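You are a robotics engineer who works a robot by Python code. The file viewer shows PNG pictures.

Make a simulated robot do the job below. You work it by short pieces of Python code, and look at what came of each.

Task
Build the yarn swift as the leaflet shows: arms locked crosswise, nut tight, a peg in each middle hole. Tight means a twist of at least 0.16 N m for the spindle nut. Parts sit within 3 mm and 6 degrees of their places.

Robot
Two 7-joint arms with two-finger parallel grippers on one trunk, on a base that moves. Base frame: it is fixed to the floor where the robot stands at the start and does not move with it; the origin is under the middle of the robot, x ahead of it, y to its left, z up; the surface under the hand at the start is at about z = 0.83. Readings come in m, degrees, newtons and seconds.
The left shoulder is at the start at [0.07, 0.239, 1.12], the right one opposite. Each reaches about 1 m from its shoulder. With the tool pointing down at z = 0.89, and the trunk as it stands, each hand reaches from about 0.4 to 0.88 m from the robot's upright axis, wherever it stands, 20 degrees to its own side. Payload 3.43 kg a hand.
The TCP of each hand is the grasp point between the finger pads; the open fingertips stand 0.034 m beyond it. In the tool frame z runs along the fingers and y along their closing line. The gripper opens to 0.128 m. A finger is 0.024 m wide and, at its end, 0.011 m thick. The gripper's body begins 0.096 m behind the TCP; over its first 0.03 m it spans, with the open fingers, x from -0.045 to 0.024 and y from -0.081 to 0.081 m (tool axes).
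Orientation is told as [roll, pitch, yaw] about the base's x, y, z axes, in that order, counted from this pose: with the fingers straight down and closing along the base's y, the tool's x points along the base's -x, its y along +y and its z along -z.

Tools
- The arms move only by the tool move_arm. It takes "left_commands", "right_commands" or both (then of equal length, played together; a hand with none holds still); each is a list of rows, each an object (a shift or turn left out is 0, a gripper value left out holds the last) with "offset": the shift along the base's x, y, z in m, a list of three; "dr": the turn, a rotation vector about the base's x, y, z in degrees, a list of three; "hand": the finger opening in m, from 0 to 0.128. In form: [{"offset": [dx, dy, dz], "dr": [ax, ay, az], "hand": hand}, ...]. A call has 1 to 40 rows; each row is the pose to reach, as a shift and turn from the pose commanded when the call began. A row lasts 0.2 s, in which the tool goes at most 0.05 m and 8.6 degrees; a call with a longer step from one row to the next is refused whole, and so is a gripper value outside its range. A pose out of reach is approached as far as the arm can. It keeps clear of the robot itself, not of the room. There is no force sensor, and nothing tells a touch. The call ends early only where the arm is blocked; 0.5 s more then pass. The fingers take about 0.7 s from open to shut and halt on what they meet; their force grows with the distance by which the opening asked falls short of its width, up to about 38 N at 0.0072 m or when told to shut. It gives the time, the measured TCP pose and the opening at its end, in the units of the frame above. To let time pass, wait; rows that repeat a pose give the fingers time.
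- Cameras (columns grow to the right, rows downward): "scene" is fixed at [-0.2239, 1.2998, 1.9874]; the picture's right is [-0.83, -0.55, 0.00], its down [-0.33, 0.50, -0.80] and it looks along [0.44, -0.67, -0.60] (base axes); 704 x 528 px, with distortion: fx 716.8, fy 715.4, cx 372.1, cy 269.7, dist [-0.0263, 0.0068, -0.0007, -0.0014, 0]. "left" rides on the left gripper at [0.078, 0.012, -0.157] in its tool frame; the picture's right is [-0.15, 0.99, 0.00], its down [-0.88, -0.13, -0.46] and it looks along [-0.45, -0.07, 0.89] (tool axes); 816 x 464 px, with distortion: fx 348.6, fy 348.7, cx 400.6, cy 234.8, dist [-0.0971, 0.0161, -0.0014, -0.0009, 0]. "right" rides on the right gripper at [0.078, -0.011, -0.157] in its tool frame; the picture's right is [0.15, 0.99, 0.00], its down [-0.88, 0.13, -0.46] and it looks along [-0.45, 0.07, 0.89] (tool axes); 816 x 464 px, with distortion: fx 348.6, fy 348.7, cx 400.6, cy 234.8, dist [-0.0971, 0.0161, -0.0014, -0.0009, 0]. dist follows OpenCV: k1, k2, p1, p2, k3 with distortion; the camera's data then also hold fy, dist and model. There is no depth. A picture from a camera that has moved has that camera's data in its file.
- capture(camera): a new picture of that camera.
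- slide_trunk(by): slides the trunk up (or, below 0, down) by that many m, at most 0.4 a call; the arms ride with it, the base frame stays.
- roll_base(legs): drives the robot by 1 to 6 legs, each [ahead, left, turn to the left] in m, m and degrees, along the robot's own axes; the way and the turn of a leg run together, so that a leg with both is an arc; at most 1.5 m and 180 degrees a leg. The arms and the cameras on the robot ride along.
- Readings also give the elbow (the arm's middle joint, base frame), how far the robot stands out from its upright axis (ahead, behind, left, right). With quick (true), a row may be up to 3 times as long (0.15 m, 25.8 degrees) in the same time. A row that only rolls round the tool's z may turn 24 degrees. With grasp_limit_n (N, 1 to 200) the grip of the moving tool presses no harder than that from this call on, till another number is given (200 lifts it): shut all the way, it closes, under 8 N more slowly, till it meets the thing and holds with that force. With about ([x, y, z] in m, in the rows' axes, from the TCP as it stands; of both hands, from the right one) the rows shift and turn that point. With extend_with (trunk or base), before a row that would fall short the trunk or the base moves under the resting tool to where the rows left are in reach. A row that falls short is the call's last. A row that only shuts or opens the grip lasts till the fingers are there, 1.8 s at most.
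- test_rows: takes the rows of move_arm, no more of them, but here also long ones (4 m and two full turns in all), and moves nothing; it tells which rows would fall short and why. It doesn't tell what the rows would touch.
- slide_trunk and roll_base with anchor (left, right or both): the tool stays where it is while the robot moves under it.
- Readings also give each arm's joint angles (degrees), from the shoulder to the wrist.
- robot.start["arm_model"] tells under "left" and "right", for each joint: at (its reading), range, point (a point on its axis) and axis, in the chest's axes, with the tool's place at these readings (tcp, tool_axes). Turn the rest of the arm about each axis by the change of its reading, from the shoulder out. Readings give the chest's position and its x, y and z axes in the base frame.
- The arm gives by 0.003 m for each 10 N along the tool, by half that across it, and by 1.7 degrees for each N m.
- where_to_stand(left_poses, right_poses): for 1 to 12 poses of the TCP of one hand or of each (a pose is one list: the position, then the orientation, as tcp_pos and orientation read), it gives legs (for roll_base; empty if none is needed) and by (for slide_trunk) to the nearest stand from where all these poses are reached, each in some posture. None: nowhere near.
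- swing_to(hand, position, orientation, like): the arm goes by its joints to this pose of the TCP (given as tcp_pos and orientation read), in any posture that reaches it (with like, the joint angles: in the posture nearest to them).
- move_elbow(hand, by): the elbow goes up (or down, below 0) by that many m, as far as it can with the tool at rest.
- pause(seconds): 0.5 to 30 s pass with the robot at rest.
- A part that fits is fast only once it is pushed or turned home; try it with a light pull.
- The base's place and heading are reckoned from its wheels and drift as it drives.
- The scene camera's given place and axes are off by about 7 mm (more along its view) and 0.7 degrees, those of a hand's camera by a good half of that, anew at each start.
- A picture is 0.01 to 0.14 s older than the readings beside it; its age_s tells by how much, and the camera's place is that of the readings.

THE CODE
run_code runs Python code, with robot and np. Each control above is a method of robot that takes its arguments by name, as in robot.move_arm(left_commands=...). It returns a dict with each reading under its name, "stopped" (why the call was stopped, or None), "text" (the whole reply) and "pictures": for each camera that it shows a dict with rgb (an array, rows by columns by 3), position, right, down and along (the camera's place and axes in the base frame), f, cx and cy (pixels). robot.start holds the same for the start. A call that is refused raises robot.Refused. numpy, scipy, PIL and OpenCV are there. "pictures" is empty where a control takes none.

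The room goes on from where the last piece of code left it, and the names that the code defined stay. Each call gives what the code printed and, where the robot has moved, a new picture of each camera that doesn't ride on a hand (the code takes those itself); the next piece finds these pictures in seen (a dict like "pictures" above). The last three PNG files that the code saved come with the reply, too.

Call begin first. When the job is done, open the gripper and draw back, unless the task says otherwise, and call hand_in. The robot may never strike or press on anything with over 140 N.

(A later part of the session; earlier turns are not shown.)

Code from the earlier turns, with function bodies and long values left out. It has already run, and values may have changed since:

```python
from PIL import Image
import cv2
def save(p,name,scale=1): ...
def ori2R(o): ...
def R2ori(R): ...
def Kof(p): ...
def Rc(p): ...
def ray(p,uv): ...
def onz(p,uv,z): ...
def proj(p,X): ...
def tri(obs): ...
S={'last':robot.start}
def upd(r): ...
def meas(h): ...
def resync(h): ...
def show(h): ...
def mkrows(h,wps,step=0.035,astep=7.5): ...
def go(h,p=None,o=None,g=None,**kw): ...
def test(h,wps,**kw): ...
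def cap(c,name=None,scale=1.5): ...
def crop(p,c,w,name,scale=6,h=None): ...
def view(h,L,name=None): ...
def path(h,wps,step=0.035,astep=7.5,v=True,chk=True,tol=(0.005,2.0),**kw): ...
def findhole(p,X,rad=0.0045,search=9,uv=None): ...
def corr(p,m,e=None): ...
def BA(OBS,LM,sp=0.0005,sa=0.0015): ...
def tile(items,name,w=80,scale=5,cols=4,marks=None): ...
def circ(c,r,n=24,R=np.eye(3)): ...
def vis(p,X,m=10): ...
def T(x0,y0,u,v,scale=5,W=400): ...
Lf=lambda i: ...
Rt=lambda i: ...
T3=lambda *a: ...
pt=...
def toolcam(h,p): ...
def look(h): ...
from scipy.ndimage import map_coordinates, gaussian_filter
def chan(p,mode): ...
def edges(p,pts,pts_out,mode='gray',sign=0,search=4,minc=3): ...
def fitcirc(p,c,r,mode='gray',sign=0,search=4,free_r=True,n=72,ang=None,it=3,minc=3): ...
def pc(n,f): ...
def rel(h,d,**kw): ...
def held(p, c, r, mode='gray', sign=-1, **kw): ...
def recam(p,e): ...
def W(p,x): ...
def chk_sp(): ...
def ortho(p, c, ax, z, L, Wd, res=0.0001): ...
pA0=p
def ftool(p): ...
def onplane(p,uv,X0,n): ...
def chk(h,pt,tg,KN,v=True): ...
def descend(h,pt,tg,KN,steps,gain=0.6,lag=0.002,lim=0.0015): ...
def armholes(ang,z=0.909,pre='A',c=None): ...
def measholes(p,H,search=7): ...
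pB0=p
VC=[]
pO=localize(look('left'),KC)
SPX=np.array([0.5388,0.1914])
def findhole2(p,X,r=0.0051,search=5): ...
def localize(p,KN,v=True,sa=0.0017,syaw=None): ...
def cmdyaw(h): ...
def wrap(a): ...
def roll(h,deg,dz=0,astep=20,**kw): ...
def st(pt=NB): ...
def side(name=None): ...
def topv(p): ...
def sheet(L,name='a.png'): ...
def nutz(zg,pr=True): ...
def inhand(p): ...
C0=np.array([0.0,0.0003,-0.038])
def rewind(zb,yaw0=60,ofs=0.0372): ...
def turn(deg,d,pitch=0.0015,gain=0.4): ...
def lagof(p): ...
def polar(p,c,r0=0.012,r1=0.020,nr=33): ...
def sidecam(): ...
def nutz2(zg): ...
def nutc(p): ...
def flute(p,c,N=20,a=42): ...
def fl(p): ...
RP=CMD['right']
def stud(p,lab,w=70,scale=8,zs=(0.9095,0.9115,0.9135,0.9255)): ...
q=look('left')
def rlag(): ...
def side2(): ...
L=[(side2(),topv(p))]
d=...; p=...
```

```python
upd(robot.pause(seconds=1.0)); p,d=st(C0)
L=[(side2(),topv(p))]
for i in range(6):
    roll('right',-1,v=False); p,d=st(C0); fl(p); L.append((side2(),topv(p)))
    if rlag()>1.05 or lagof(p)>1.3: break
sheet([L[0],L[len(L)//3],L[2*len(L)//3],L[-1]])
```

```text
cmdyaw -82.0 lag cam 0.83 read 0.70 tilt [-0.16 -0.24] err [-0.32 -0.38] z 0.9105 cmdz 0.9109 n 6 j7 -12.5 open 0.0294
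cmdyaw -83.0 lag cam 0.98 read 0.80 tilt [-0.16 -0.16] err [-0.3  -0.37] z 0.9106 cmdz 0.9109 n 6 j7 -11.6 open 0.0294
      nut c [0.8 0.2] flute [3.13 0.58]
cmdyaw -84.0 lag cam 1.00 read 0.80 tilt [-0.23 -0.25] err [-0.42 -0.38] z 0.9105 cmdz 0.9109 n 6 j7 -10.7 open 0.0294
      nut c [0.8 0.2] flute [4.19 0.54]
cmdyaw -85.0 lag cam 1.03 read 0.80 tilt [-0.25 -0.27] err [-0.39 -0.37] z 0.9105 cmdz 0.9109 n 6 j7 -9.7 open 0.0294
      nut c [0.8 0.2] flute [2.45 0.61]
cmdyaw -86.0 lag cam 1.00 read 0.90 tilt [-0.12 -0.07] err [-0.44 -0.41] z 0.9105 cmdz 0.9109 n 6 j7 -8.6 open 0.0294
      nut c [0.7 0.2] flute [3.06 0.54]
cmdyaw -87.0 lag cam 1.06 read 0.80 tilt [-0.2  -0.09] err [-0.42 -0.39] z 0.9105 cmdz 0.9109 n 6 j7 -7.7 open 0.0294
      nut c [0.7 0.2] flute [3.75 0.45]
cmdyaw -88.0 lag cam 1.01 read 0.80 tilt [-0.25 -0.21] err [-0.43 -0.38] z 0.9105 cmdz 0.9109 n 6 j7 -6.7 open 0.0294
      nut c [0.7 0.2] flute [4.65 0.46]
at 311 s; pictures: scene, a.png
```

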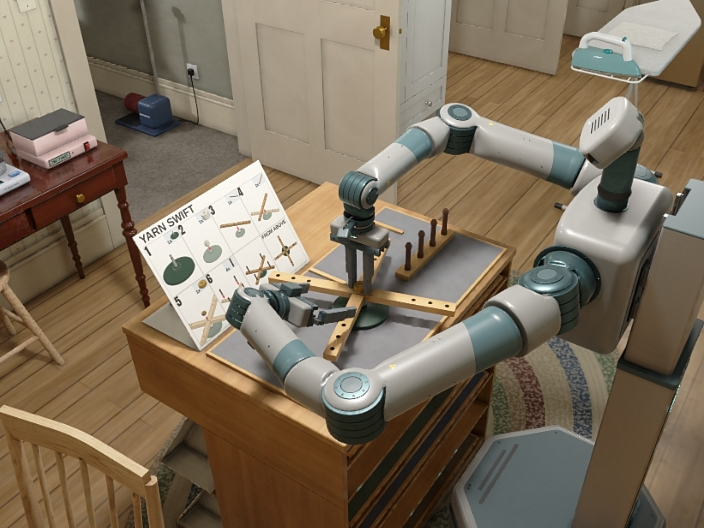

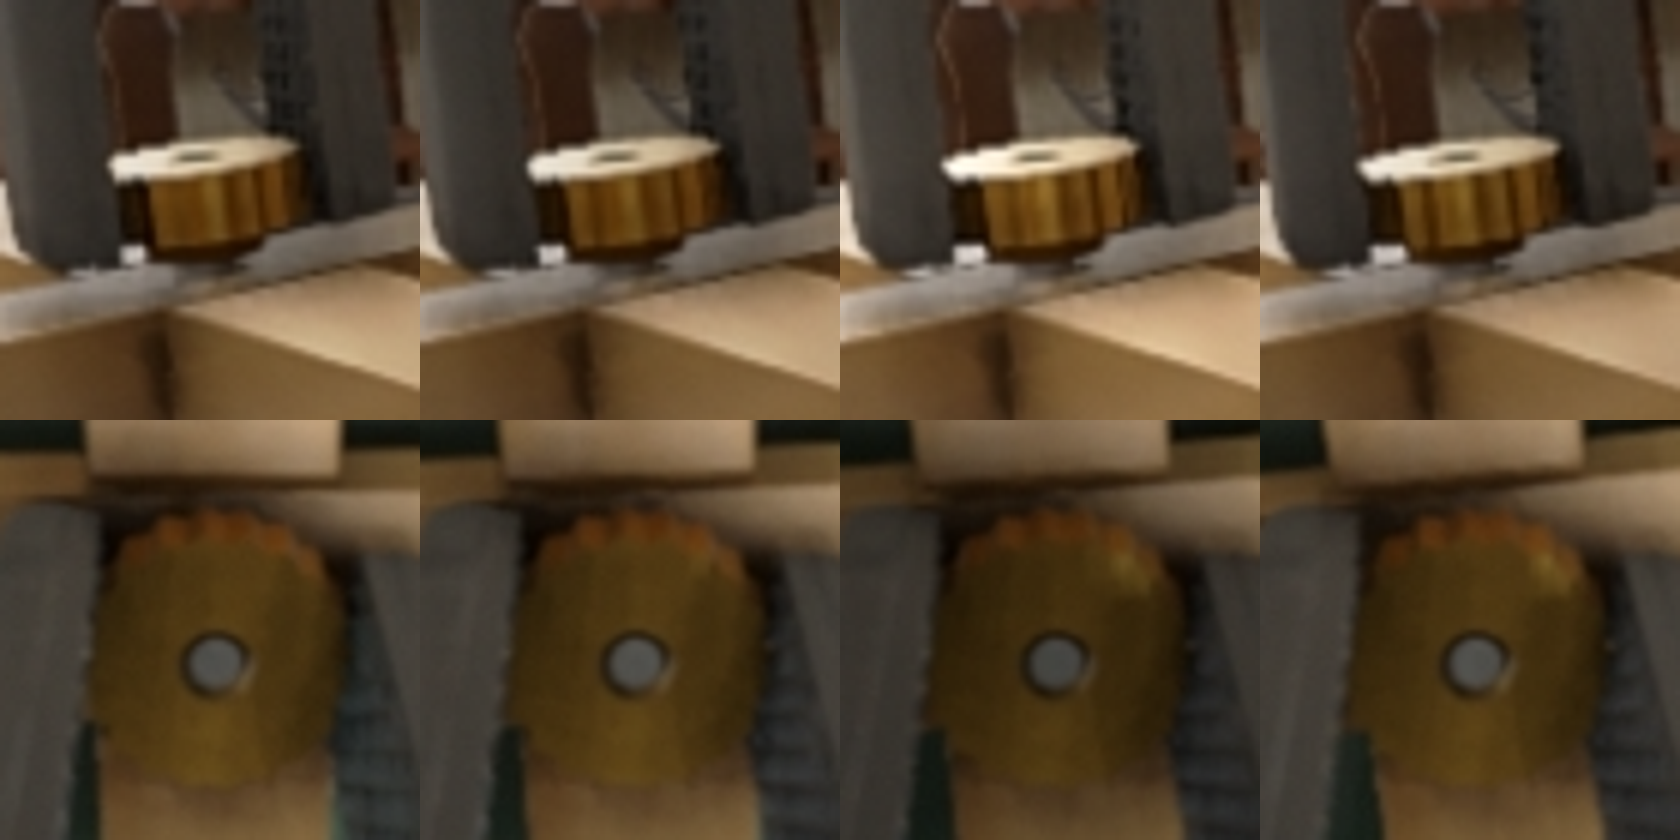

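```python
FR=[(cmdyaw('right'),look('left'),p)]
for i in range(6):
    roll('right',-2,v=False); p,d=st(C0); fl(p); FR.append((cmdyaw('right'),look('left'),p))
    if rlag()>1.15 or lagof(p)>1.35: break
def basepolar(q,t0,t1):
    t=np.radians(np.arange(t0,t1,0.25)); r=np.linspace(0.025,0.066,83); Rr,Tt=np.meshgrid(r,t,indexing='ij')
    Z=0.852+(0.07-Rr)/(0.07-0.017)*0.014
    X=np.c_[SPX[0]+(Rr*np.cos(Tt)).ravel(),SPX[1]+(Rr*np.sin(Tt)).ravel(),Z.ravel()]; u=proj(q,X).astype(np.float32)
    return cv2.remap(q['rgb'],u[:,0].reshape(Rr.shape),u[:,1].reshape(Rr.shape),cv2.INTER_CUBIC)
def hp(im,s1=2.5,s2=12):
    g=np.log(im.astype(np.float32).sum(2)+10); return gaussian_filter(g,s1)-gaussian_filter(g,s2)
rows=[]
for k in (0,len(FR)//2,-1):
    im=basepolar(FR[k][2],0,360); rows+= [im,np.repeat(np.clip(128+hp(im)*3000,0,255).astype(np.uint8)[...,None],3,2)]
save(np.vstack(rows),'a.png')
a=FR[0][1]['rgb'].astype(np.float32); b=FR[-1][1]['rgb'].astype(np.float32)
save(np.clip(128+(gaussian_filter(b,(1,1,0))-gaussian_filter(a,(1,1,0)))*12,0,255).astype(np.uint8)[::-1,::-1].copy(),'b.png',1.5)
```

```text
cmdyaw -90.0 lag cam 1.01 read 0.70 tilt [-0.26 -0.3 ] err [-0.43 -0.35] z 0.9105 cmdz 0.9109 n 6 j7 -4.7 open 0.0294
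      nut c [0.8 0.2] flute [3.65 0.5 ]
cmdyaw -92.0 lag cam 1.06 read 0.80 tilt [ 0.04 -0.21] err [-0.46 -0.59] z 0.9104 cmdz 0.9109 n 6 j7 -2.5 open 0.0294
      nut c [1.  0.3] flute [-2.23  0.09]
cmdyaw -94.0 lag cam 1.11 read 0.80 tilt [ 0.   -0.34] err [-0.48 -1.06] z 0.9104 cmdz 0.9109 n 6 j7 -0.7 open 0.0296
      nut c [1.5 0.3] flute [7.6  0.07]
cmdyaw -96.0 lag cam 1.01 read 0.70 tilt [-0.08 -0.24] err [-0.53 -0.63] z 0.9104 cmdz 0.9109 n 6 j7 1.3 open 0.0295
      nut c [1.1 0.3] flute [-7.4   0.79]
cmdyaw -98.0 lag cam 1.09 read 0.90 tilt [-0.01 -0.39] err [-0.5  -0.16] z 0.9104 cmdz 0.9109 n 6 j7 3.3 open 0.0298
      nut c [0.6 0.2] flute [-4.39  1.55]
cmdyaw -100.0 lag cam 1.01 read 0.70 tilt [ 0.03 -0.43] err [-0.52 -0.36] z 0.9104 cmdz 0.9109 n 6 j7 5.4 open 0.0297
      nut c [0.8 0.3] flute [-3.26  0.86]
at 314 s; pictures: scene, a.png, b.png
```

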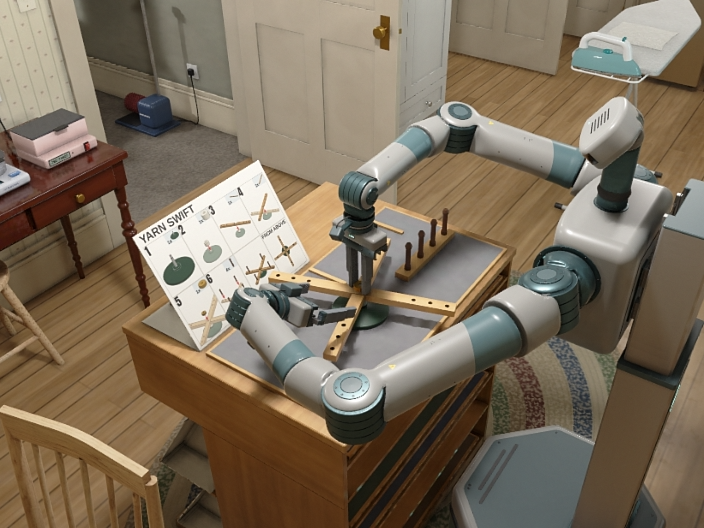

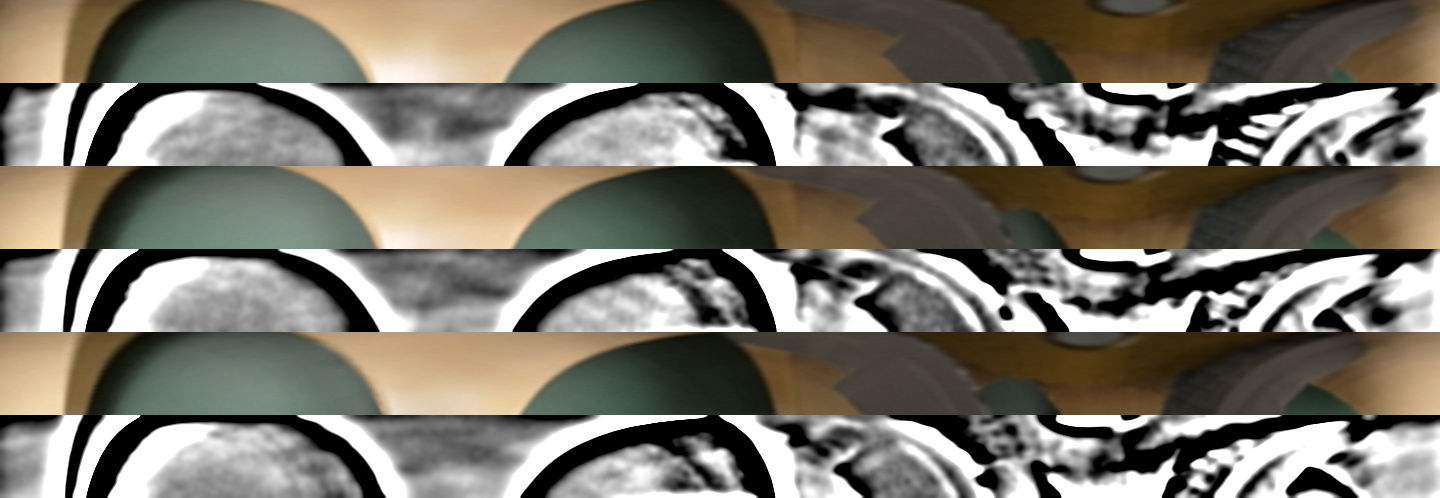

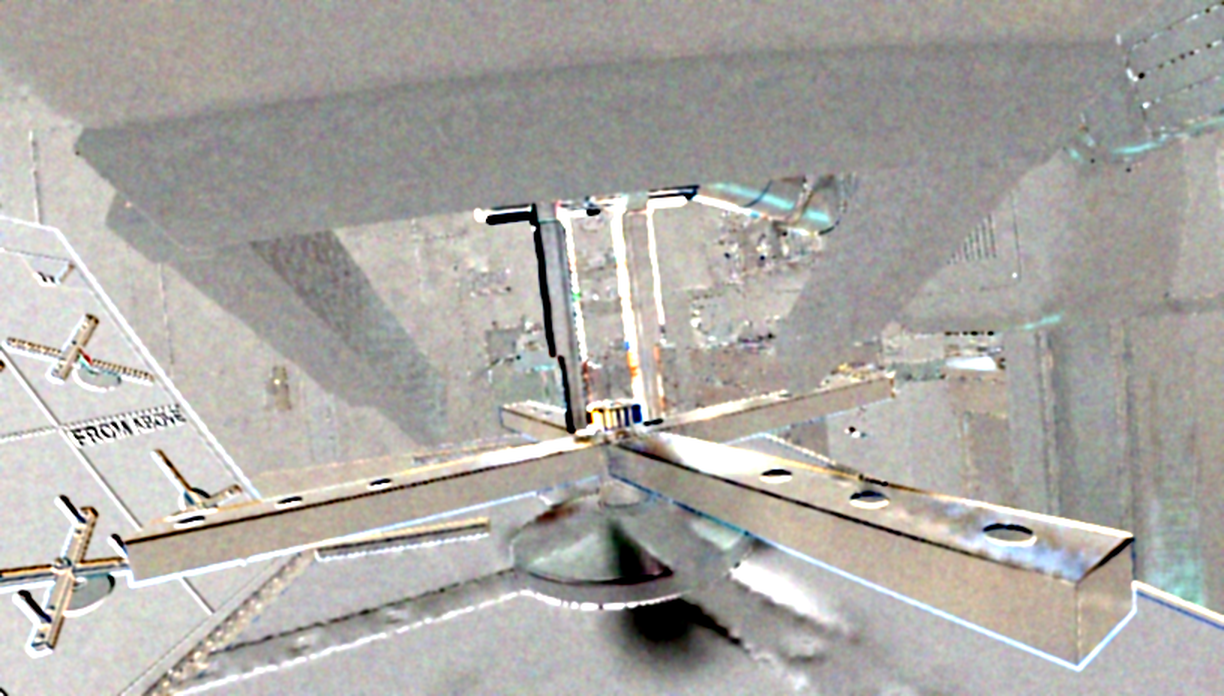

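```python
roll('right',-1.5,v=False); p,d=st(C0); fl(p); l0=lagof(p); r0=rlag()
go('right',g=0.046,v=False); p,d=st(C0); fl(p)
upd(robot.pause(seconds=1.0)); p,d=st(C0)
print('spring-back cam %.2f deg -> %.2f Nm; read %.2f'%(l0-lagof(p),(l0-lagof(p))/1.7,r0-rlag()))
for i in range(3):
    roll('right',-1.5,v=False); p,d=st(C0); fl(p)
sheet([(side2(),topv(p))])
```

```text
cmdyaw -101.5 lag cam 0.85 read 0.50 tilt [ 0.06 -0.43] err [-0.53 -0.15] z 0.9104 cmdz 0.9109 n 5 j7 6.9 open 0.0297
      nut c [0.6 0.3] flute [-2.24  1.57]
cmdyaw -101.5 lag cam 0.32 read -0.00 tilt [ 0.   -0.42] err [ 0.63 -0.09] z 0.9103 cmdz 0.9109 n 5 j7 7.4 open 0.0461
      nut c [0.5 1.3] flute [-1.2  2. ]
cmdyaw -101.5 lag cam 0.27 read -0.00 tilt [ 0.   -0.42] err [ 0.27 -0.55] z 0.9101 cmdz 0.9109 n 5 j7 7.4 open 0.0461
spring-back cam 0.58 deg -> 0.34 Nm; read 0.50
cmdyaw -103.0 lag cam 0.39 read 0.10 tilt [ 0.18 -0.2 ] err [-0.05 -0.22] z 0.9100 cmdz 0.9109 n 4 j7 9.0 open 0.0461
      nut c [0.7 0.8] flute [0.01 1.24]
cmdyaw -104.5 lag cam 0.47 read 0.10 tilt [ 0.15 -0.28] err [-0.43 -0.54] z 0.9098 cmdz 0.9109 n 4 j7 10.3 open 0.0461
      nut c [1.2 0.6] flute [-3.57  0.12]
cmdyaw -106.0 lag cam 0.45 read 0.10 tilt [ 0.15 -0.35] err [ 0.17 -0.42] z 0.9097 cmdz 0.9109 n 4 j7 11.8 open 0.0461
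      nut c [1.  1.1] flute [8.54 1.23]
at 318 s; pictures: scene, a.png
```

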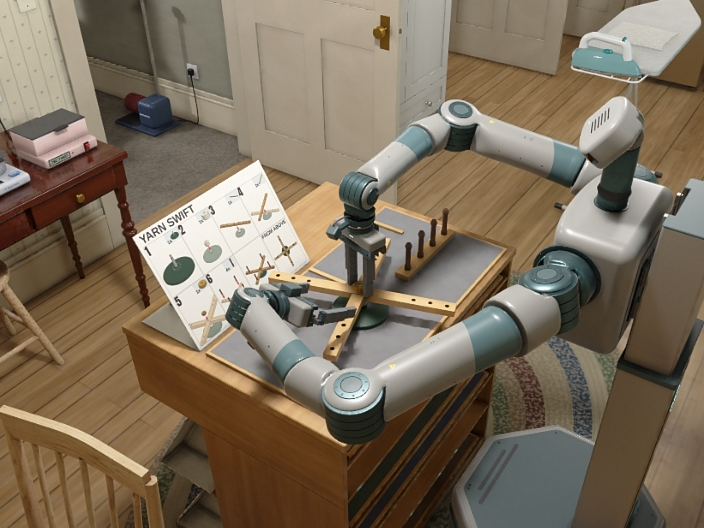

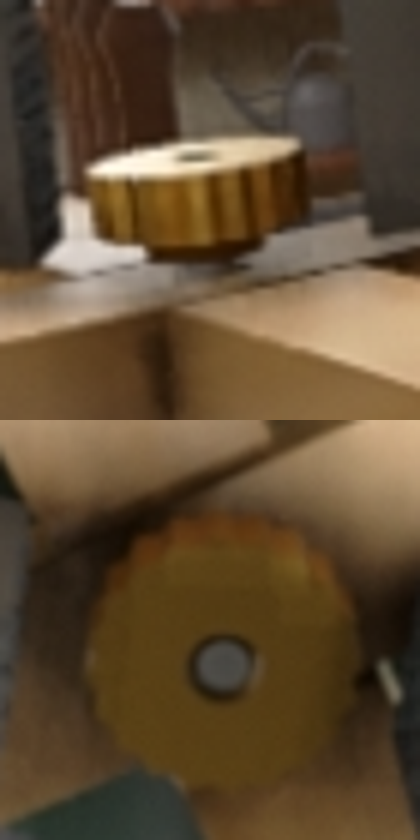

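```python
roll('right',26,v=False); roll('right',-3,v=False); p,d=st(C0)
for k in range(3):
    if np.linalg.norm(d)<0.0005: break
    rel('right',[0.6*d[0],0.6*d[1],0],v=False); p,d=st(C0)
go('right',g=0.0,grasp_limit_n=200,v=False); p,d=st(C0); fl(p); L=[(side2(),topv(p))]
for i in range(8):
    roll('right',-0.8,v=False); p,d=st(C0); fl(p); L.append((side2(),topv(p)))
    if lagof(p)>1.25: break
l0=lagof(p); r0=rlag()
go('right',g=0.046,v=False); p,d=st(C0); fl(p); L.append((side2(),topv(p)))
print('spring-back cam %.2f deg -> %.2f Nm; read %.2f'%(l0-lagof(p),(l0-lagof(p))/1.7,r0-rlag()))
sheet([L[0],L[len(L)//2],L[-2],L[-1]])
```

```text
cmdyaw -83.0 lag cam 0.50 read 0.20 tilt [ 0.12 -0.14] err [-0.37  0.55] z 0.9102 cmdz 0.9109 n 6 j7 -10.7 open 0.0461
cmdyaw -83.0 lag cam 0.44 read 0.20 tilt [ 0.16 -0.14] err [-0.74  0.23] z 0.9102 cmdz 0.9109 n 6 j7 -10.7 open 0.0461
cmdyaw -83.0 lag cam 0.46 read 0.20 tilt [ 0.14 -0.16] err [-0.12  0.2 ] z 0.9092 cmdz 0.9109 n 6 j7 -10.6 open 0.0461
cmdyaw -83.0 lag cam 0.50 read 0.20 tilt [ 0.11 -0.09] err [-0.4   0.28] z 0.9099 cmdz 0.9109 n 6 j7 -10.7 open 0.028
      nut c [0.4 0.3] flute [-1.75  0.94]
cmdyaw -83.8 lag cam 1.22 read 0.90 tilt [ 0.02 -0.21] err [-0.43  0.25] z 0.9099 cmdz 0.9109 n 6 j7 -10.7 open 0.028
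      nut c [0.4 0.3] flute [-1.71  0.98]
cmdyaw -84.6 lag cam 1.83 read 1.40 tilt [-0.   -0.44] err [-0.39  0.27] z 0.9099 cmdz 0.9109 n 6 j7 -10.5 open 0.028
      nut c [0.5 0.3] flute [-2.01  0.92]
cmdyaw -84.6 lag cam 0.62 read 0.30 tilt [-0.25 -0.31] err [-0.02 -1.28] z 0.9098 cmdz 0.9109 n 6 j7 -9.5 open 0.0462
      nut c [2.  0.5] flute [-1.67  0.63]
spring-back cam 1.21 deg -> 0.71 Nm; read 1.10
at 323 s; pictures: scene, a.png
```

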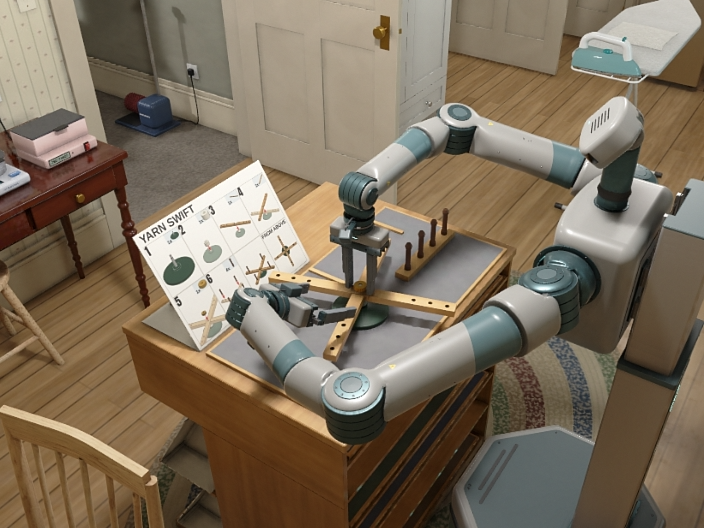

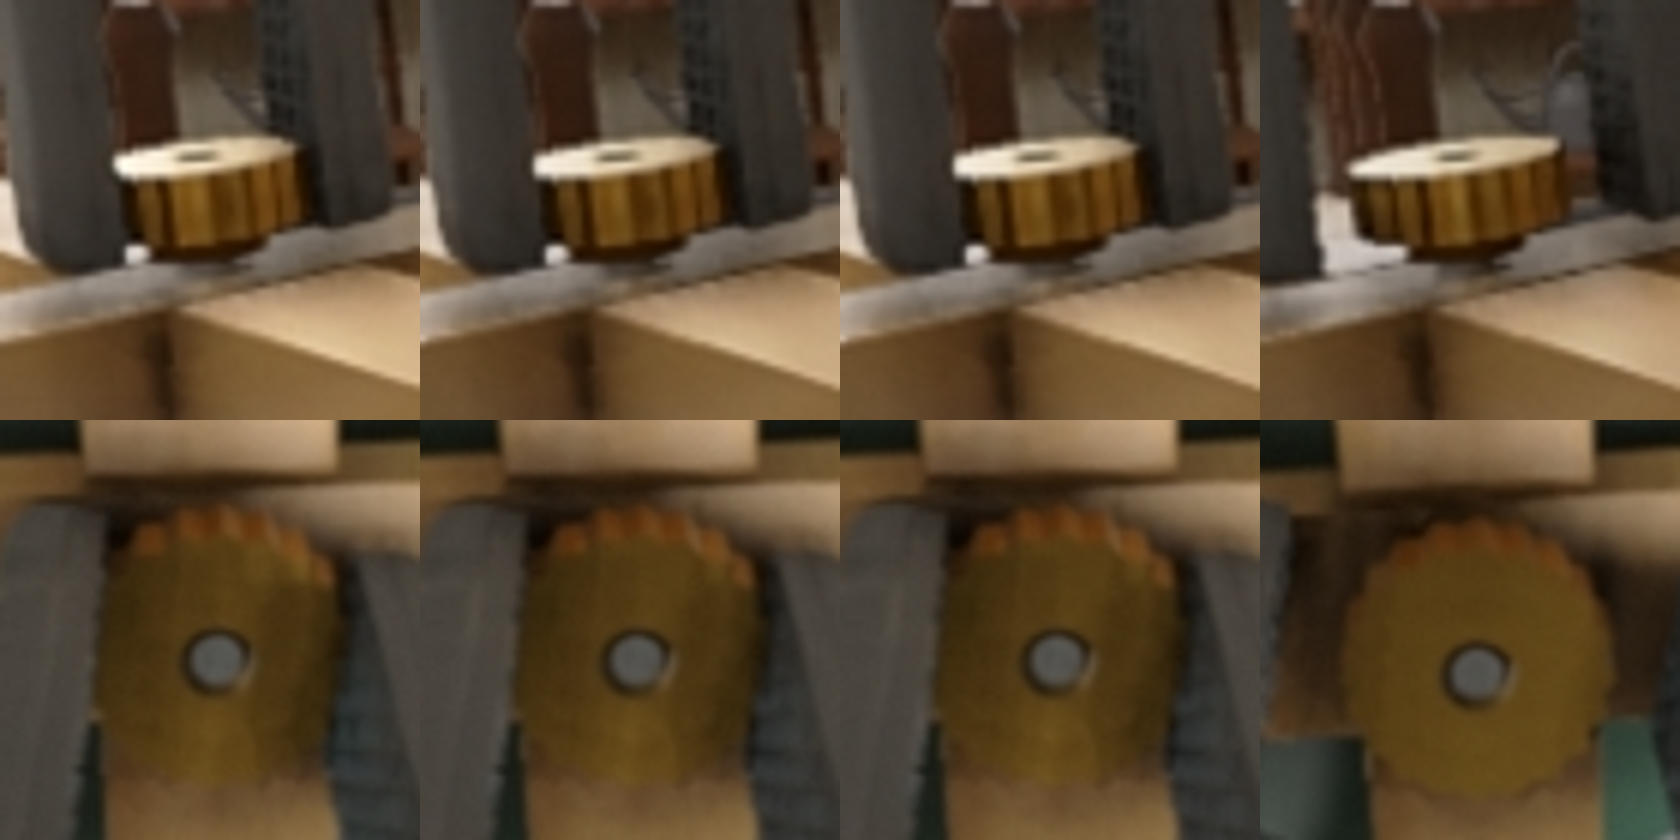

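```python
rel('right',[0,0,0.09],step=0.02,v=False)
path('left',[([0.555,0.35,1.02],[0,-45,-95]),([0.52,0.46,1.08],[0,0,-60])],tol=(0.006,2))
go('right',[0.52,-0.10,1.06],[0,0,0],0.128)
PV=[]
p=look('right'); PV.append(p); save(p,'a.png',1.5)
test('right',[([0.47,-0.10,1.0],[0,-50,0])])
```

```text
left t 327.9 pos [0.5174, 0.4593, 1.0806] ori [0.1, -0.1, -60.1] open 0.1282 q [109.2, 67.9, -84.0, 103.5, 103.0, -111.1, -21.7] stopped None
   err mm [-2.6 -0.7  0.6] deg [-0.04 -0.14 -0.1 ]
right t 330.9 pos [0.5163, -0.1002, 1.06] ori [0.1, 0.2, 0.0] open 0.1276 q [104.1, 30.0, -80.3, 110.5, -72.4, 100.8, -96.8] stopped None
   err mm [-3.7 -0.2  0. ] deg [ 0.1  0.2 -0. ]
right hand would fall short: row 6, 7 (row 6: joint 4 at its end (1 is at the shoulder); short by 0.01 m and 6.0 degrees; the last pose is in reach with the trunk moved by -0.15 m; with extend_with the robot looks for a place from which the rows are in reach)
at 331 s; pictures: scene, a.png
```

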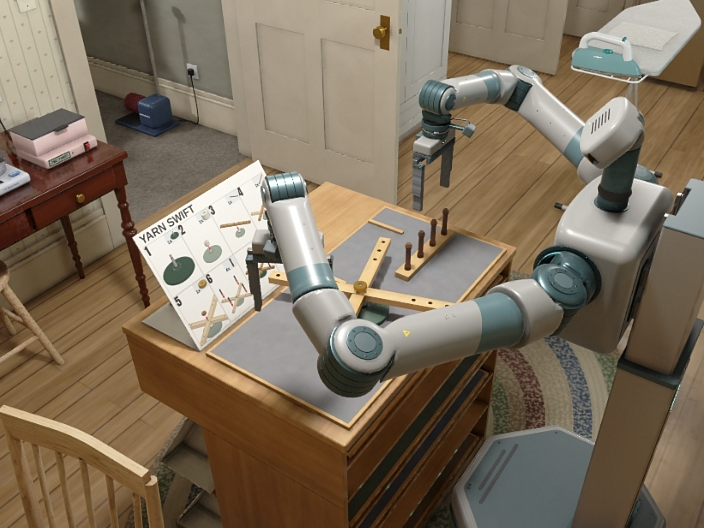

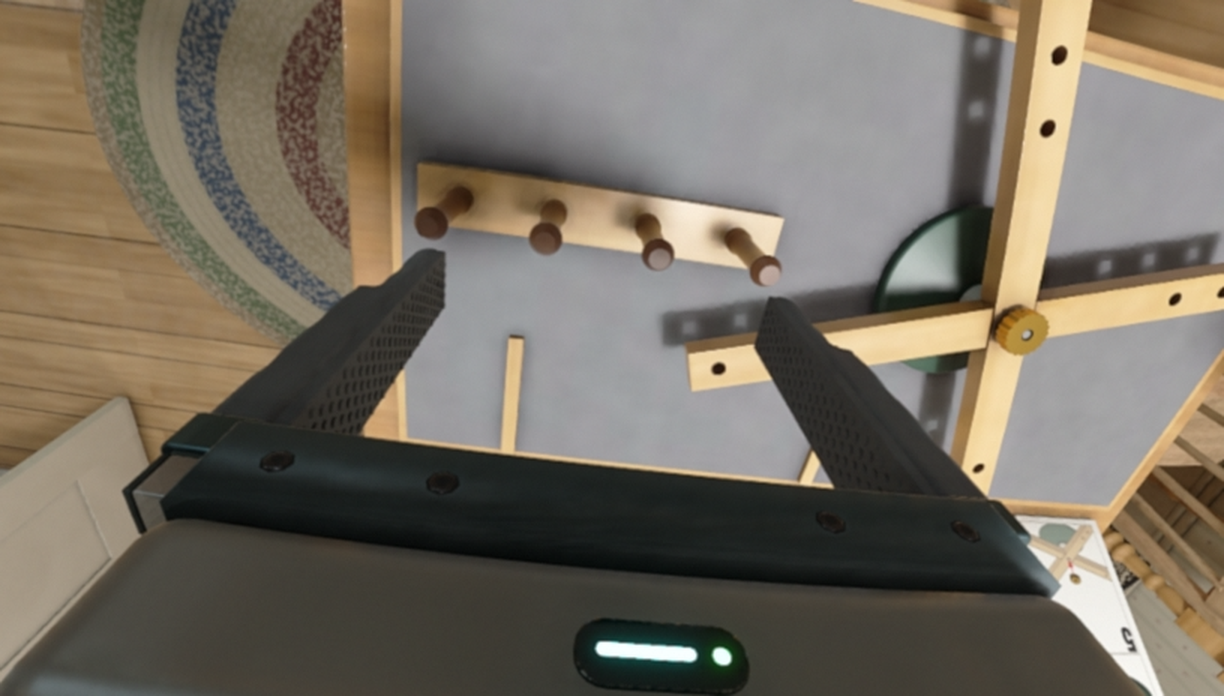

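```python
def prof(p,c,lab,z0=0.84,z1=0.95,res=0.0002,hw=0.025):
    n=np.r_[p['position'][:2]-c[:2],0]; n/=np.linalg.norm(n); e=np.array([-n[1],n[0],0])
    a=np.arange(-hw,hw+1e-5,res); b=np.arange(z1,z0,-res); A,B=np.meshgrid(a,b)
    X=np.r_[c[:2],0]+A.ravel()[:,None]*e+B.ravel()[:,None]*np.array([0,0,1.]); u=proj(p,X).astype(np.float32)
    im=cv2.remap(p['rgb'],u[:,0].reshape(A.shape),u[:,1].reshape(A.shape),cv2.INTER_CUBIC)
    for z in np.arange(np.ceil(z0*100)/100,z1,0.01):
        i=int(round((z1-z)/res)); cv2.line(im,(0,i),(45,i),(255,0,0),1); cv2.putText(im,'%.3f'%z,(2,i-2),0,0.35,(255,0,0),1)
    for x in np.arange(-0.01,0.0101,0.005):
        i=int(round((x+hw)/res)); cv2.line(im,(i,im.shape[0]-15),(i,im.shape[0]),(255,0,0),1); cv2.line(im,(i,20),(i,35),(255,0,0),1)
    el=np.degrees(np.arctan2(p['position'][2]-(z0+z1)/2,np.linalg.norm(p['position'][:2]-c[:2]))); cv2.putText(im,'%s el %.0f'%(lab,el),(60,14),0,0.5,(255,255,0),1)
    return im
save(np.hstack([prof(x,pt,l) for x,l in ((pO,'pO'),(Lf(0),'L0'),(VC[0],'VC0'),(Lf(8),'L8'),(Rt(0),'R0'))]),'a.png',1.3)
pg0=[np.array([0.5217,-0.0031-0.0645*i,0.9377]) for i in range(4)]
items=[(x,X,l) for x,l in ((Rt(0),'R0'),(Rt(7),'R7'),(PV[0],'PV'),(Lf(4),'L4')) for X in pg0]
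tile(items,'b.png',w=60,scale=5,marks=np.vstack([circ(X,0.006) for X in pg0]))
```

```text
at 331 s; pictures: a.png, b.png
```

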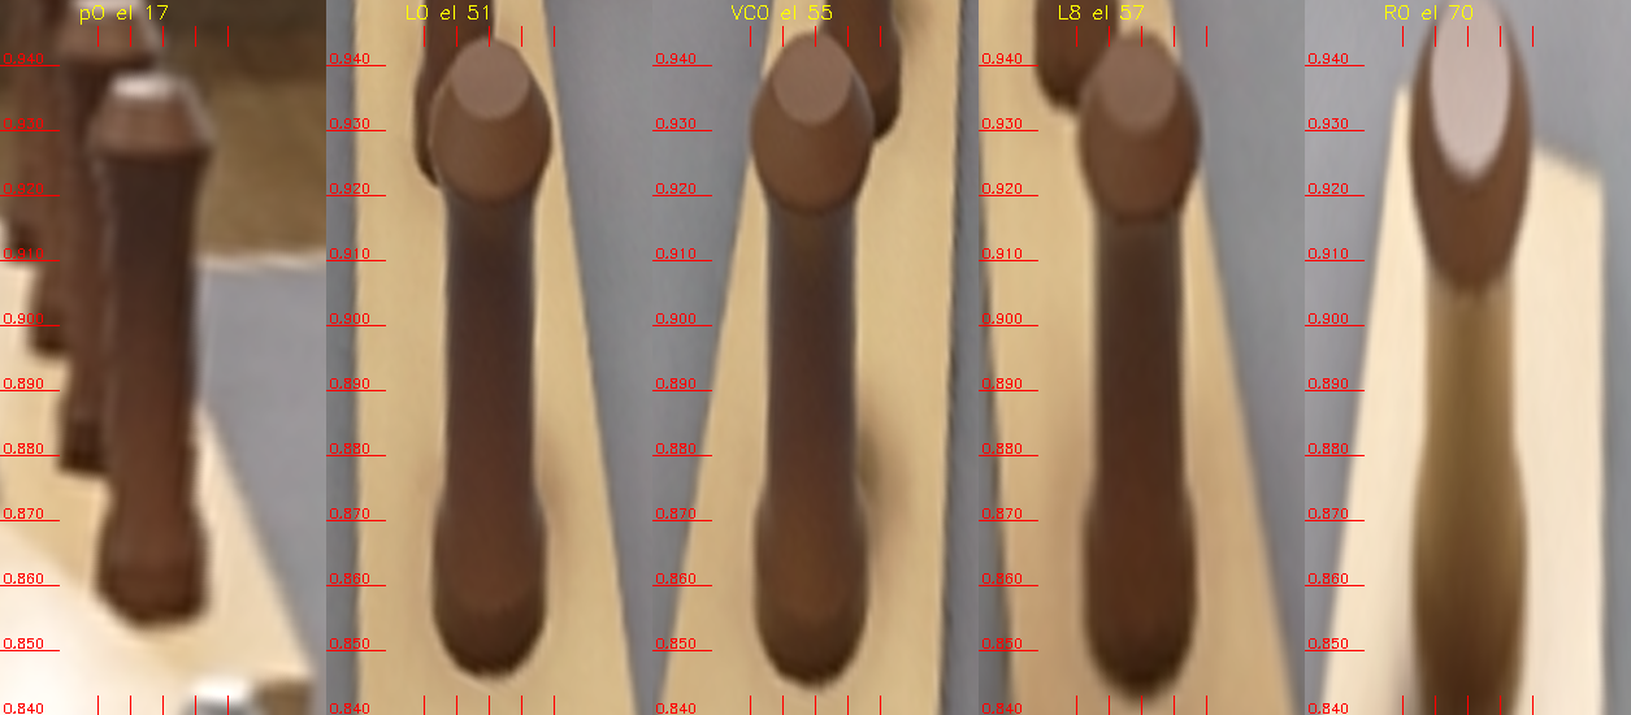

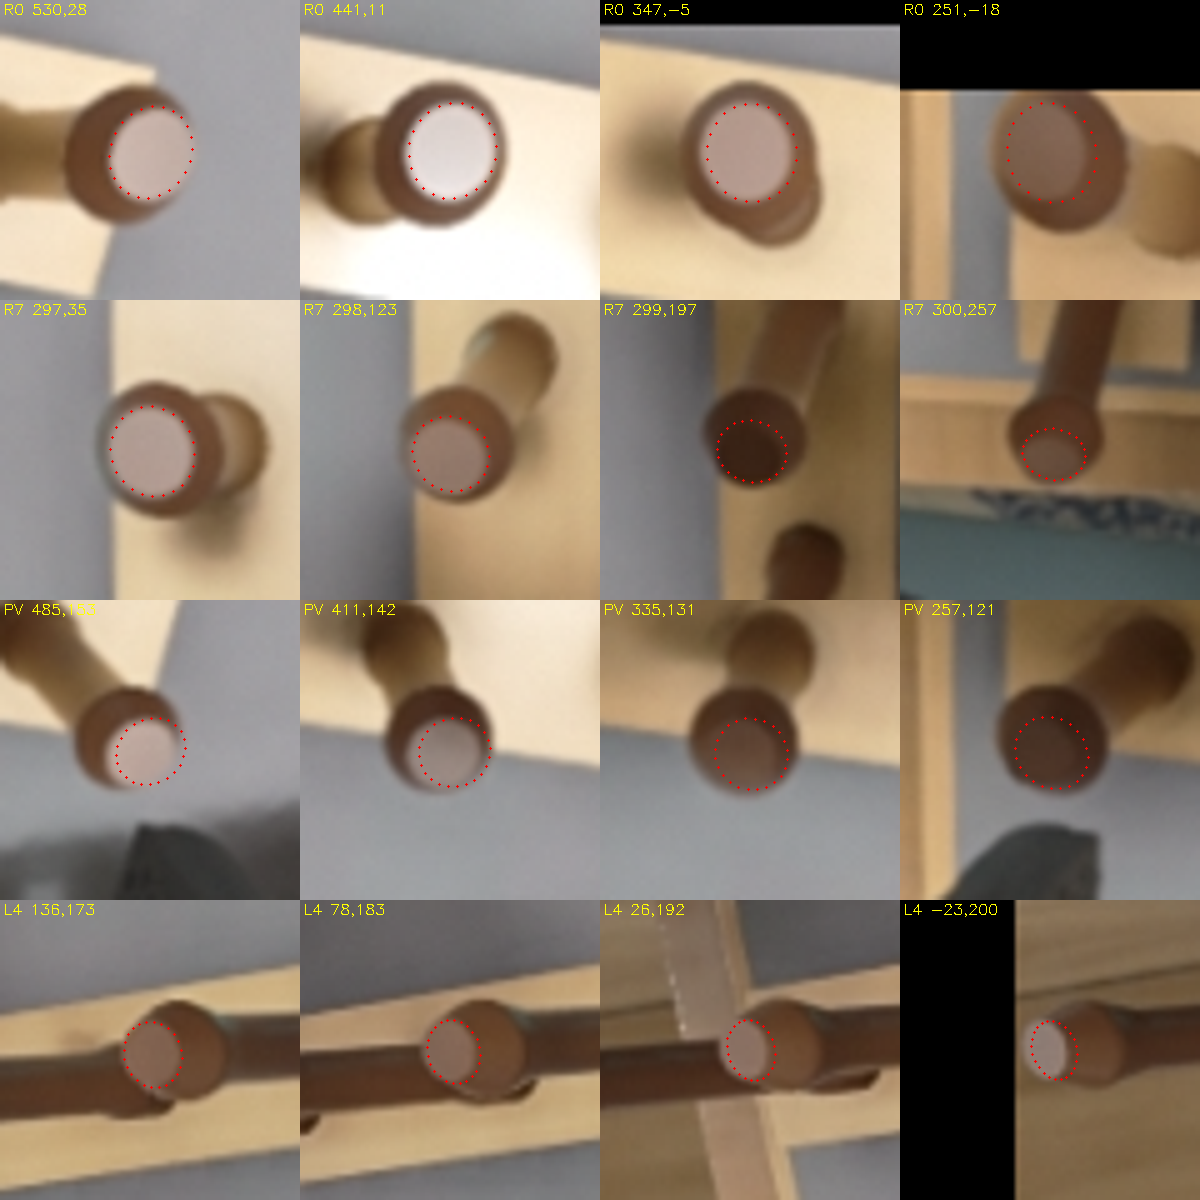

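```python
PG=[np.array([0.5217,-0.0031-0.065*i,0.9377]) for i in range(4)]
go('right',[0.50,-0.30,1.08],[0,0,0],v=False)
go('left',[0.5217,-0.003,1.07],[0,0,-72],0.044)
go('left',[0.5217,-0.003,0.985],step=0.025)
def pegtop(p,c,search=6):
    # head's widest circle, 8 mm under the top, and the top face
    f=fitcirc(p,np.array(c)-[0,0,0.0085],0.0095,'red',0,search=search,free_r=False,minc=2)
    c2=np.r_[f[0][:2],c[2]] if f and f[2]>25 else c
    g=fitcirc(p,c2,0.0058,'gray',0,search=2.5,free_r=False,minc=1)
    return f,g
p=look('left'); f,g=pegtop(p,PG[0]); pc('head',f); pc('top',g); print(p['ip'])
tile([(p,PG[0]-[0,0,0.03],'')],'a.png',w=160,scale=5,cols=1,marks=np.r_[circ(f[0],0.0095),circ(g[0],0.0058),circ(np.r_[f[0][:2],0.8583],0.009)])
```

```text
left t 336.8 pos [0.5219, -0.0061, 1.0696] ori [0.1, 0.2, -71.9] open 0.0442 q [108.2, 15.9, -84.5, 101.0, 109.1, -96.9, 15.0] stopped None
   err mm [ 0.2 -3.1 -0.4] deg [ 0.22 -0.03  0.1 ]
left t 338.1 pos [0.5202, -0.0056, 0.9859] ori [0.2, 0.3, -72.1] open 0.0442 q [101.9, 16.7, -89.0, 106.0, 102.0, -91.4, 17.4] stopped None
   err mm [-1.5 -2.6  0.9] deg [ 0.35 -0.1  -0.1 ]
head ('c', array([ 0.523 , -0.0011,  0.9292]), 'r 9.50', 'n', 52, 'med 0.11')
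top ('c', array([ 0.5229, -0.0013,  0.9377]), 'r 5.80', 'n', 67, 'med 0.22')
[ 0.5214 -0.0034  0.9849]
at 338 s; pictures: scene, a.png
```

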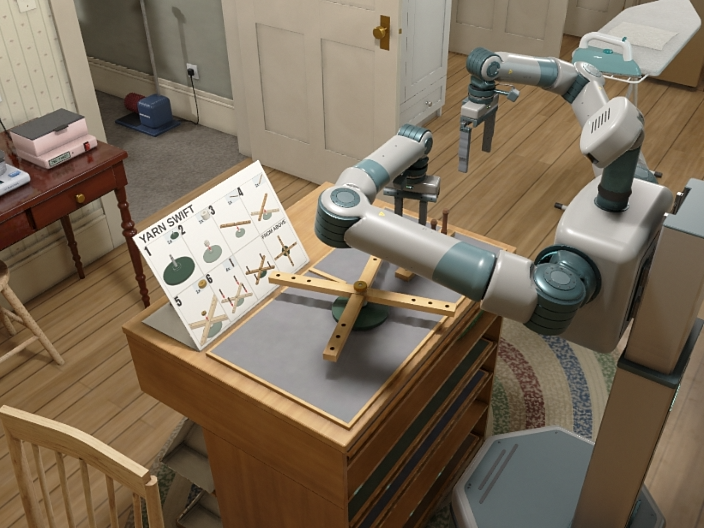

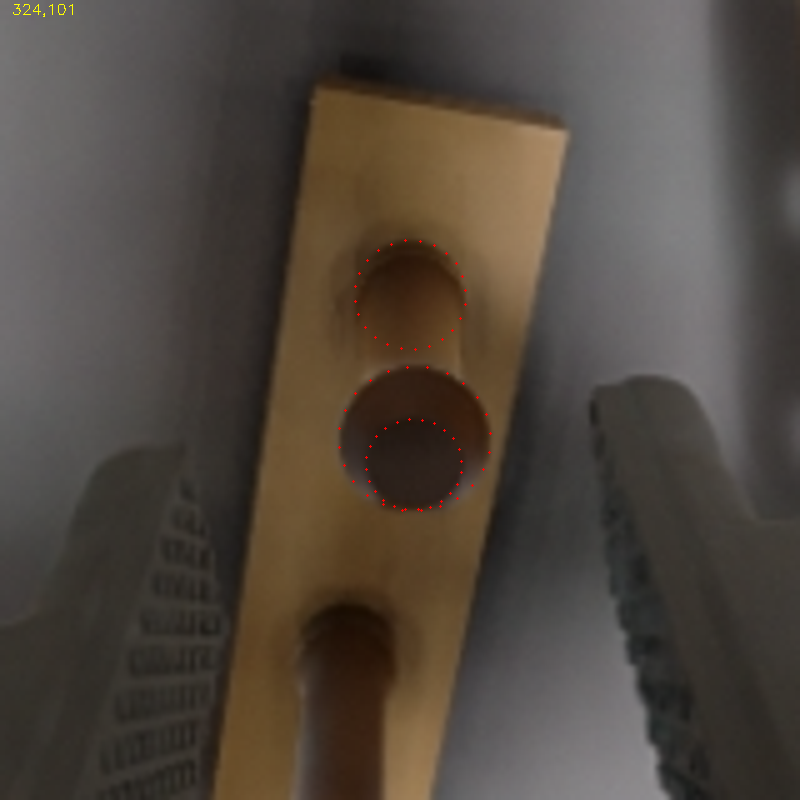

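```python
def approach_peg(h,c,f,p):
    d=f[0][:2]-p['ip'][:2]; cc=np.r_[f[0][:2],c[2]]
    for zt_ in (0.94,0.905,0.8955):
        rel(h,[0.8*d[0],0.8*d[1],zt_-0.5*(p['ip'][2]+p['tp'][2])],step=0.015,v=False)
        p=look(h); f,g=pegtop(p,cc,search=5)
        fo=fitcirc(p,np.r_[cc[:2],0.8583],0.009,'red',1,search=4,free_r=False,ang=(R2ori(p['iR'])[2]+110,R2ori(p['iR'])[2]+250),n=40,minc=1.5)
        d=f[0][:2]-p['ip'][:2]; cc=np.r_[f[0][:2],c[2]]
        print('z %.4f/%.4f'%(p['ip'][2],p['tp'][2]),'head off',np.round(d*1000,2),f[2],'top off',np.round((g[0][:2]-p['ip'][:2])*1000,2),g[2],'foot off',None if fo is None else (np.round((fo[0][:2]-p['ip'][:2])*1000,2),fo[2]),np.round(R2ori(p['iR']),2))
        if f[2]<20 or np.linalg.norm(d)>0.005: print('poor fit'); break
    return p,d,cc
p,d,cc=approach_peg('left',PG[0],f,p)
tile([(p,PG[0]-[0,0,0.04],'')],'a.png',w=200,scale=4,cols=1,marks=np.r_[circ(cc-[0,0,0.0085],0.0095),circ(cc,0.0058),circ(np.r_[cc[:2],0.8583],0.009)])
```

```text
z 0.9419/0.9406 head off [-0.09 -1.19] 55 top off [ 0.14 -1.44] 61 foot off (array([-0.3, -0.9]), 26) [  0.04   0.36 -72.1 ]
z 0.9042/0.9049 head off [0.44 0.97] 55 top off [0.5 0.8] 70 foot off (array([0.32, 0.98]), 18) [  0.05   0.4  -71.99]
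z 0.8942/0.8959 head off [0.41 0.85] 55 top off [0.51 0.72] 72 foot off (array([1.84, 2.63]), 14) [  0.06   0.34 -71.99]
at 341 s; pictures: scene, a.png
```

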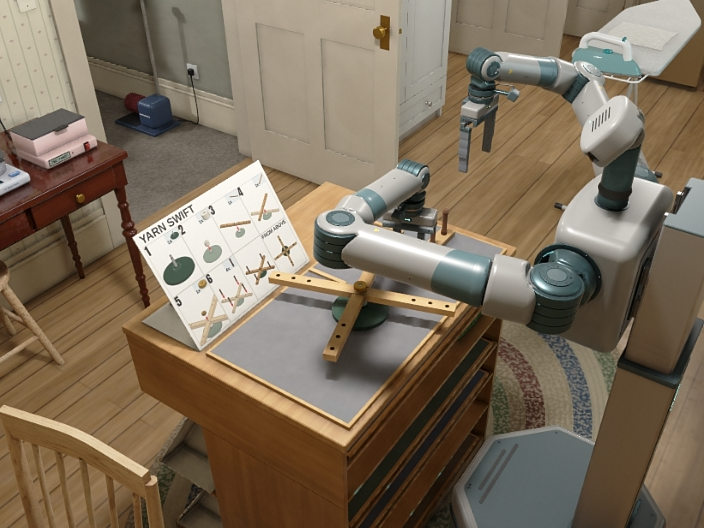

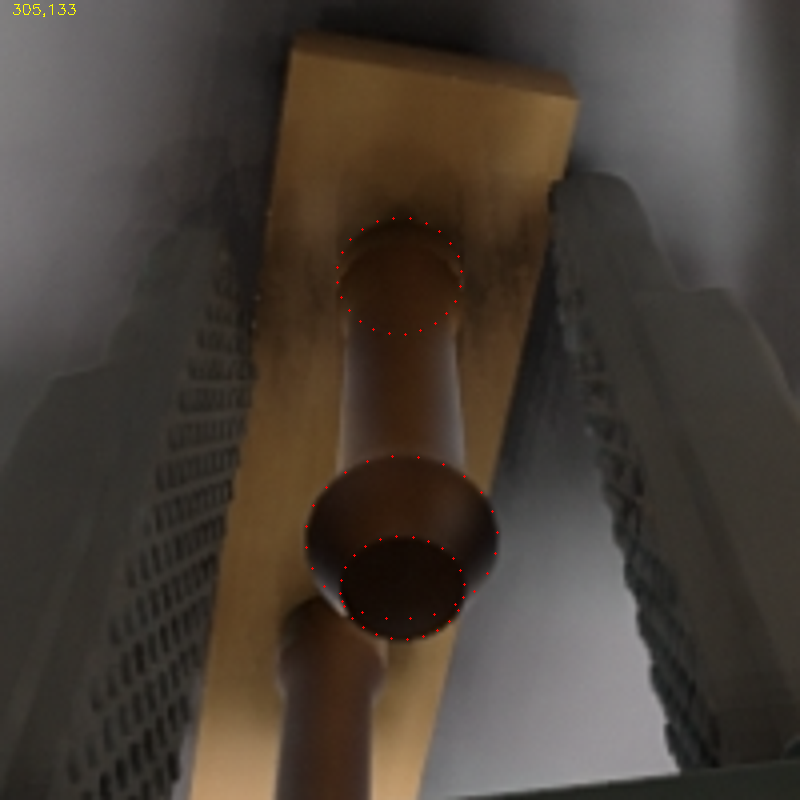

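```python
def peg_in_hand(p,zt):
    q=ftool(p); f,g=pegtop(q,[0,0.0004,zt],search=5)
    fo=fitcirc(q,[f[0][0],f[0][1],zt-0.0794],0.0089,'rb',0,search=3,free_r=False,ang=(115,245),n=40,minc=1.0)
    print('  in hand: head',np.round(f[0][:2]*1000,2),f[2],'top',np.round(g[0][:2]*1000,2),g[2],'foot',None if fo is None else (np.round(fo[0][:2]*1000,2),fo[2]))
    return f,g,fo
def pegpic(p,zt,f,extra=None):
    q=ftool(p); c=f[0][:2]
    mk=np.r_[circ([*c,zt-0.0085],0.0095),circ([*c,zt-0.0794],0.0089),circ([*c,zt-0.0794-0.014],0.0045)]
    u=proj(q,[0,0,-0.005]); x0,y0=int(u[0])-50,int(u[1])-75
    im=np.array(Image.fromarray(p['rgb'][y0:y0+160,x0:x0+100]).resize((500,800),Image.BICUBIC)); im=(255*(im/255.)**0.7).astype(np.uint8)
    for uu in proj(q,mk): cv2.circle(im,tuple(int(round(a)) for a in (uu-[x0,y0]+.5)*5-.5),1,(255,0,0),-1)
    return im
rel('left',[0.6*d[0],0.6*d[1],0],v=False)
go('left',g=0.0,grasp_limit_n=200)
p=look('left'); ZT=0.9377-0.5*(p['ip'][2]+p['tp'][2]); print(ZT); f,g,fo=peg_in_hand(p,ZT); ims=[pegpic(p,ZT,f)]
rel('left',[0,0,0.008],step=0.004); p=look('left'); f,g,fo=peg_in_hand(p,ZT); ims.append(pegpic(p,ZT,f))
rel('left',[0,0,0.022],step=0.006); p=look('left'); f,g,fo=peg_in_hand(p,ZT); ims.append(pegpic(p,ZT,f))
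save(np.hstack(ims),'a.png')
```

```text
left t 342.4 pos [0.5227, -0.0024, 0.896] ori [0.1, 0.3, -72.0] open 0.0175 q [95.4, 17.0, -94.9, 107.9, 93.7, -85.5, 18.4] stopped None
   err mm [-0.8 -1.6  1.7] deg [ 0.32 -0.   -0.  ]
0.04253320640066649
  in hand: head [0.79 0.33] 30 top [1.27 0.45] 50 foot (array([0.62, 0.18]), 9)
left t 343.3 pos [0.5228, -0.002, 0.9033] ori [0.1, 0.3, -72.0] open 0.0174 q [96.0, 17.2, -94.3, 107.9, 94.5, -86.1, 18.3] stopped None
   err mm [-0.7 -1.2  1. ] deg [ 0.32 -0.   -0.  ]
  in hand: head [0.8  0.32] 32 top [1.3  0.31] 48 foot (array([0.88, 0.45]), 18)
left t 344.4 pos [0.5232, -0.0017, 0.9256] ori [0.1, 0.3, -72.0] open 0.0174 q [97.6, 17.1, -92.9, 107.4, 96.5, -87.5, 17.9] stopped None
   err mm [-0.3 -0.9  1.3] deg [ 0.32 -0.   -0.  ]
  in hand: head [0.81 0.38] 32 top [1.24 0.41] 50 foot (array([-0.5 ,  2.28]), 24)
at 344 s; pictures: scene, a.png
```

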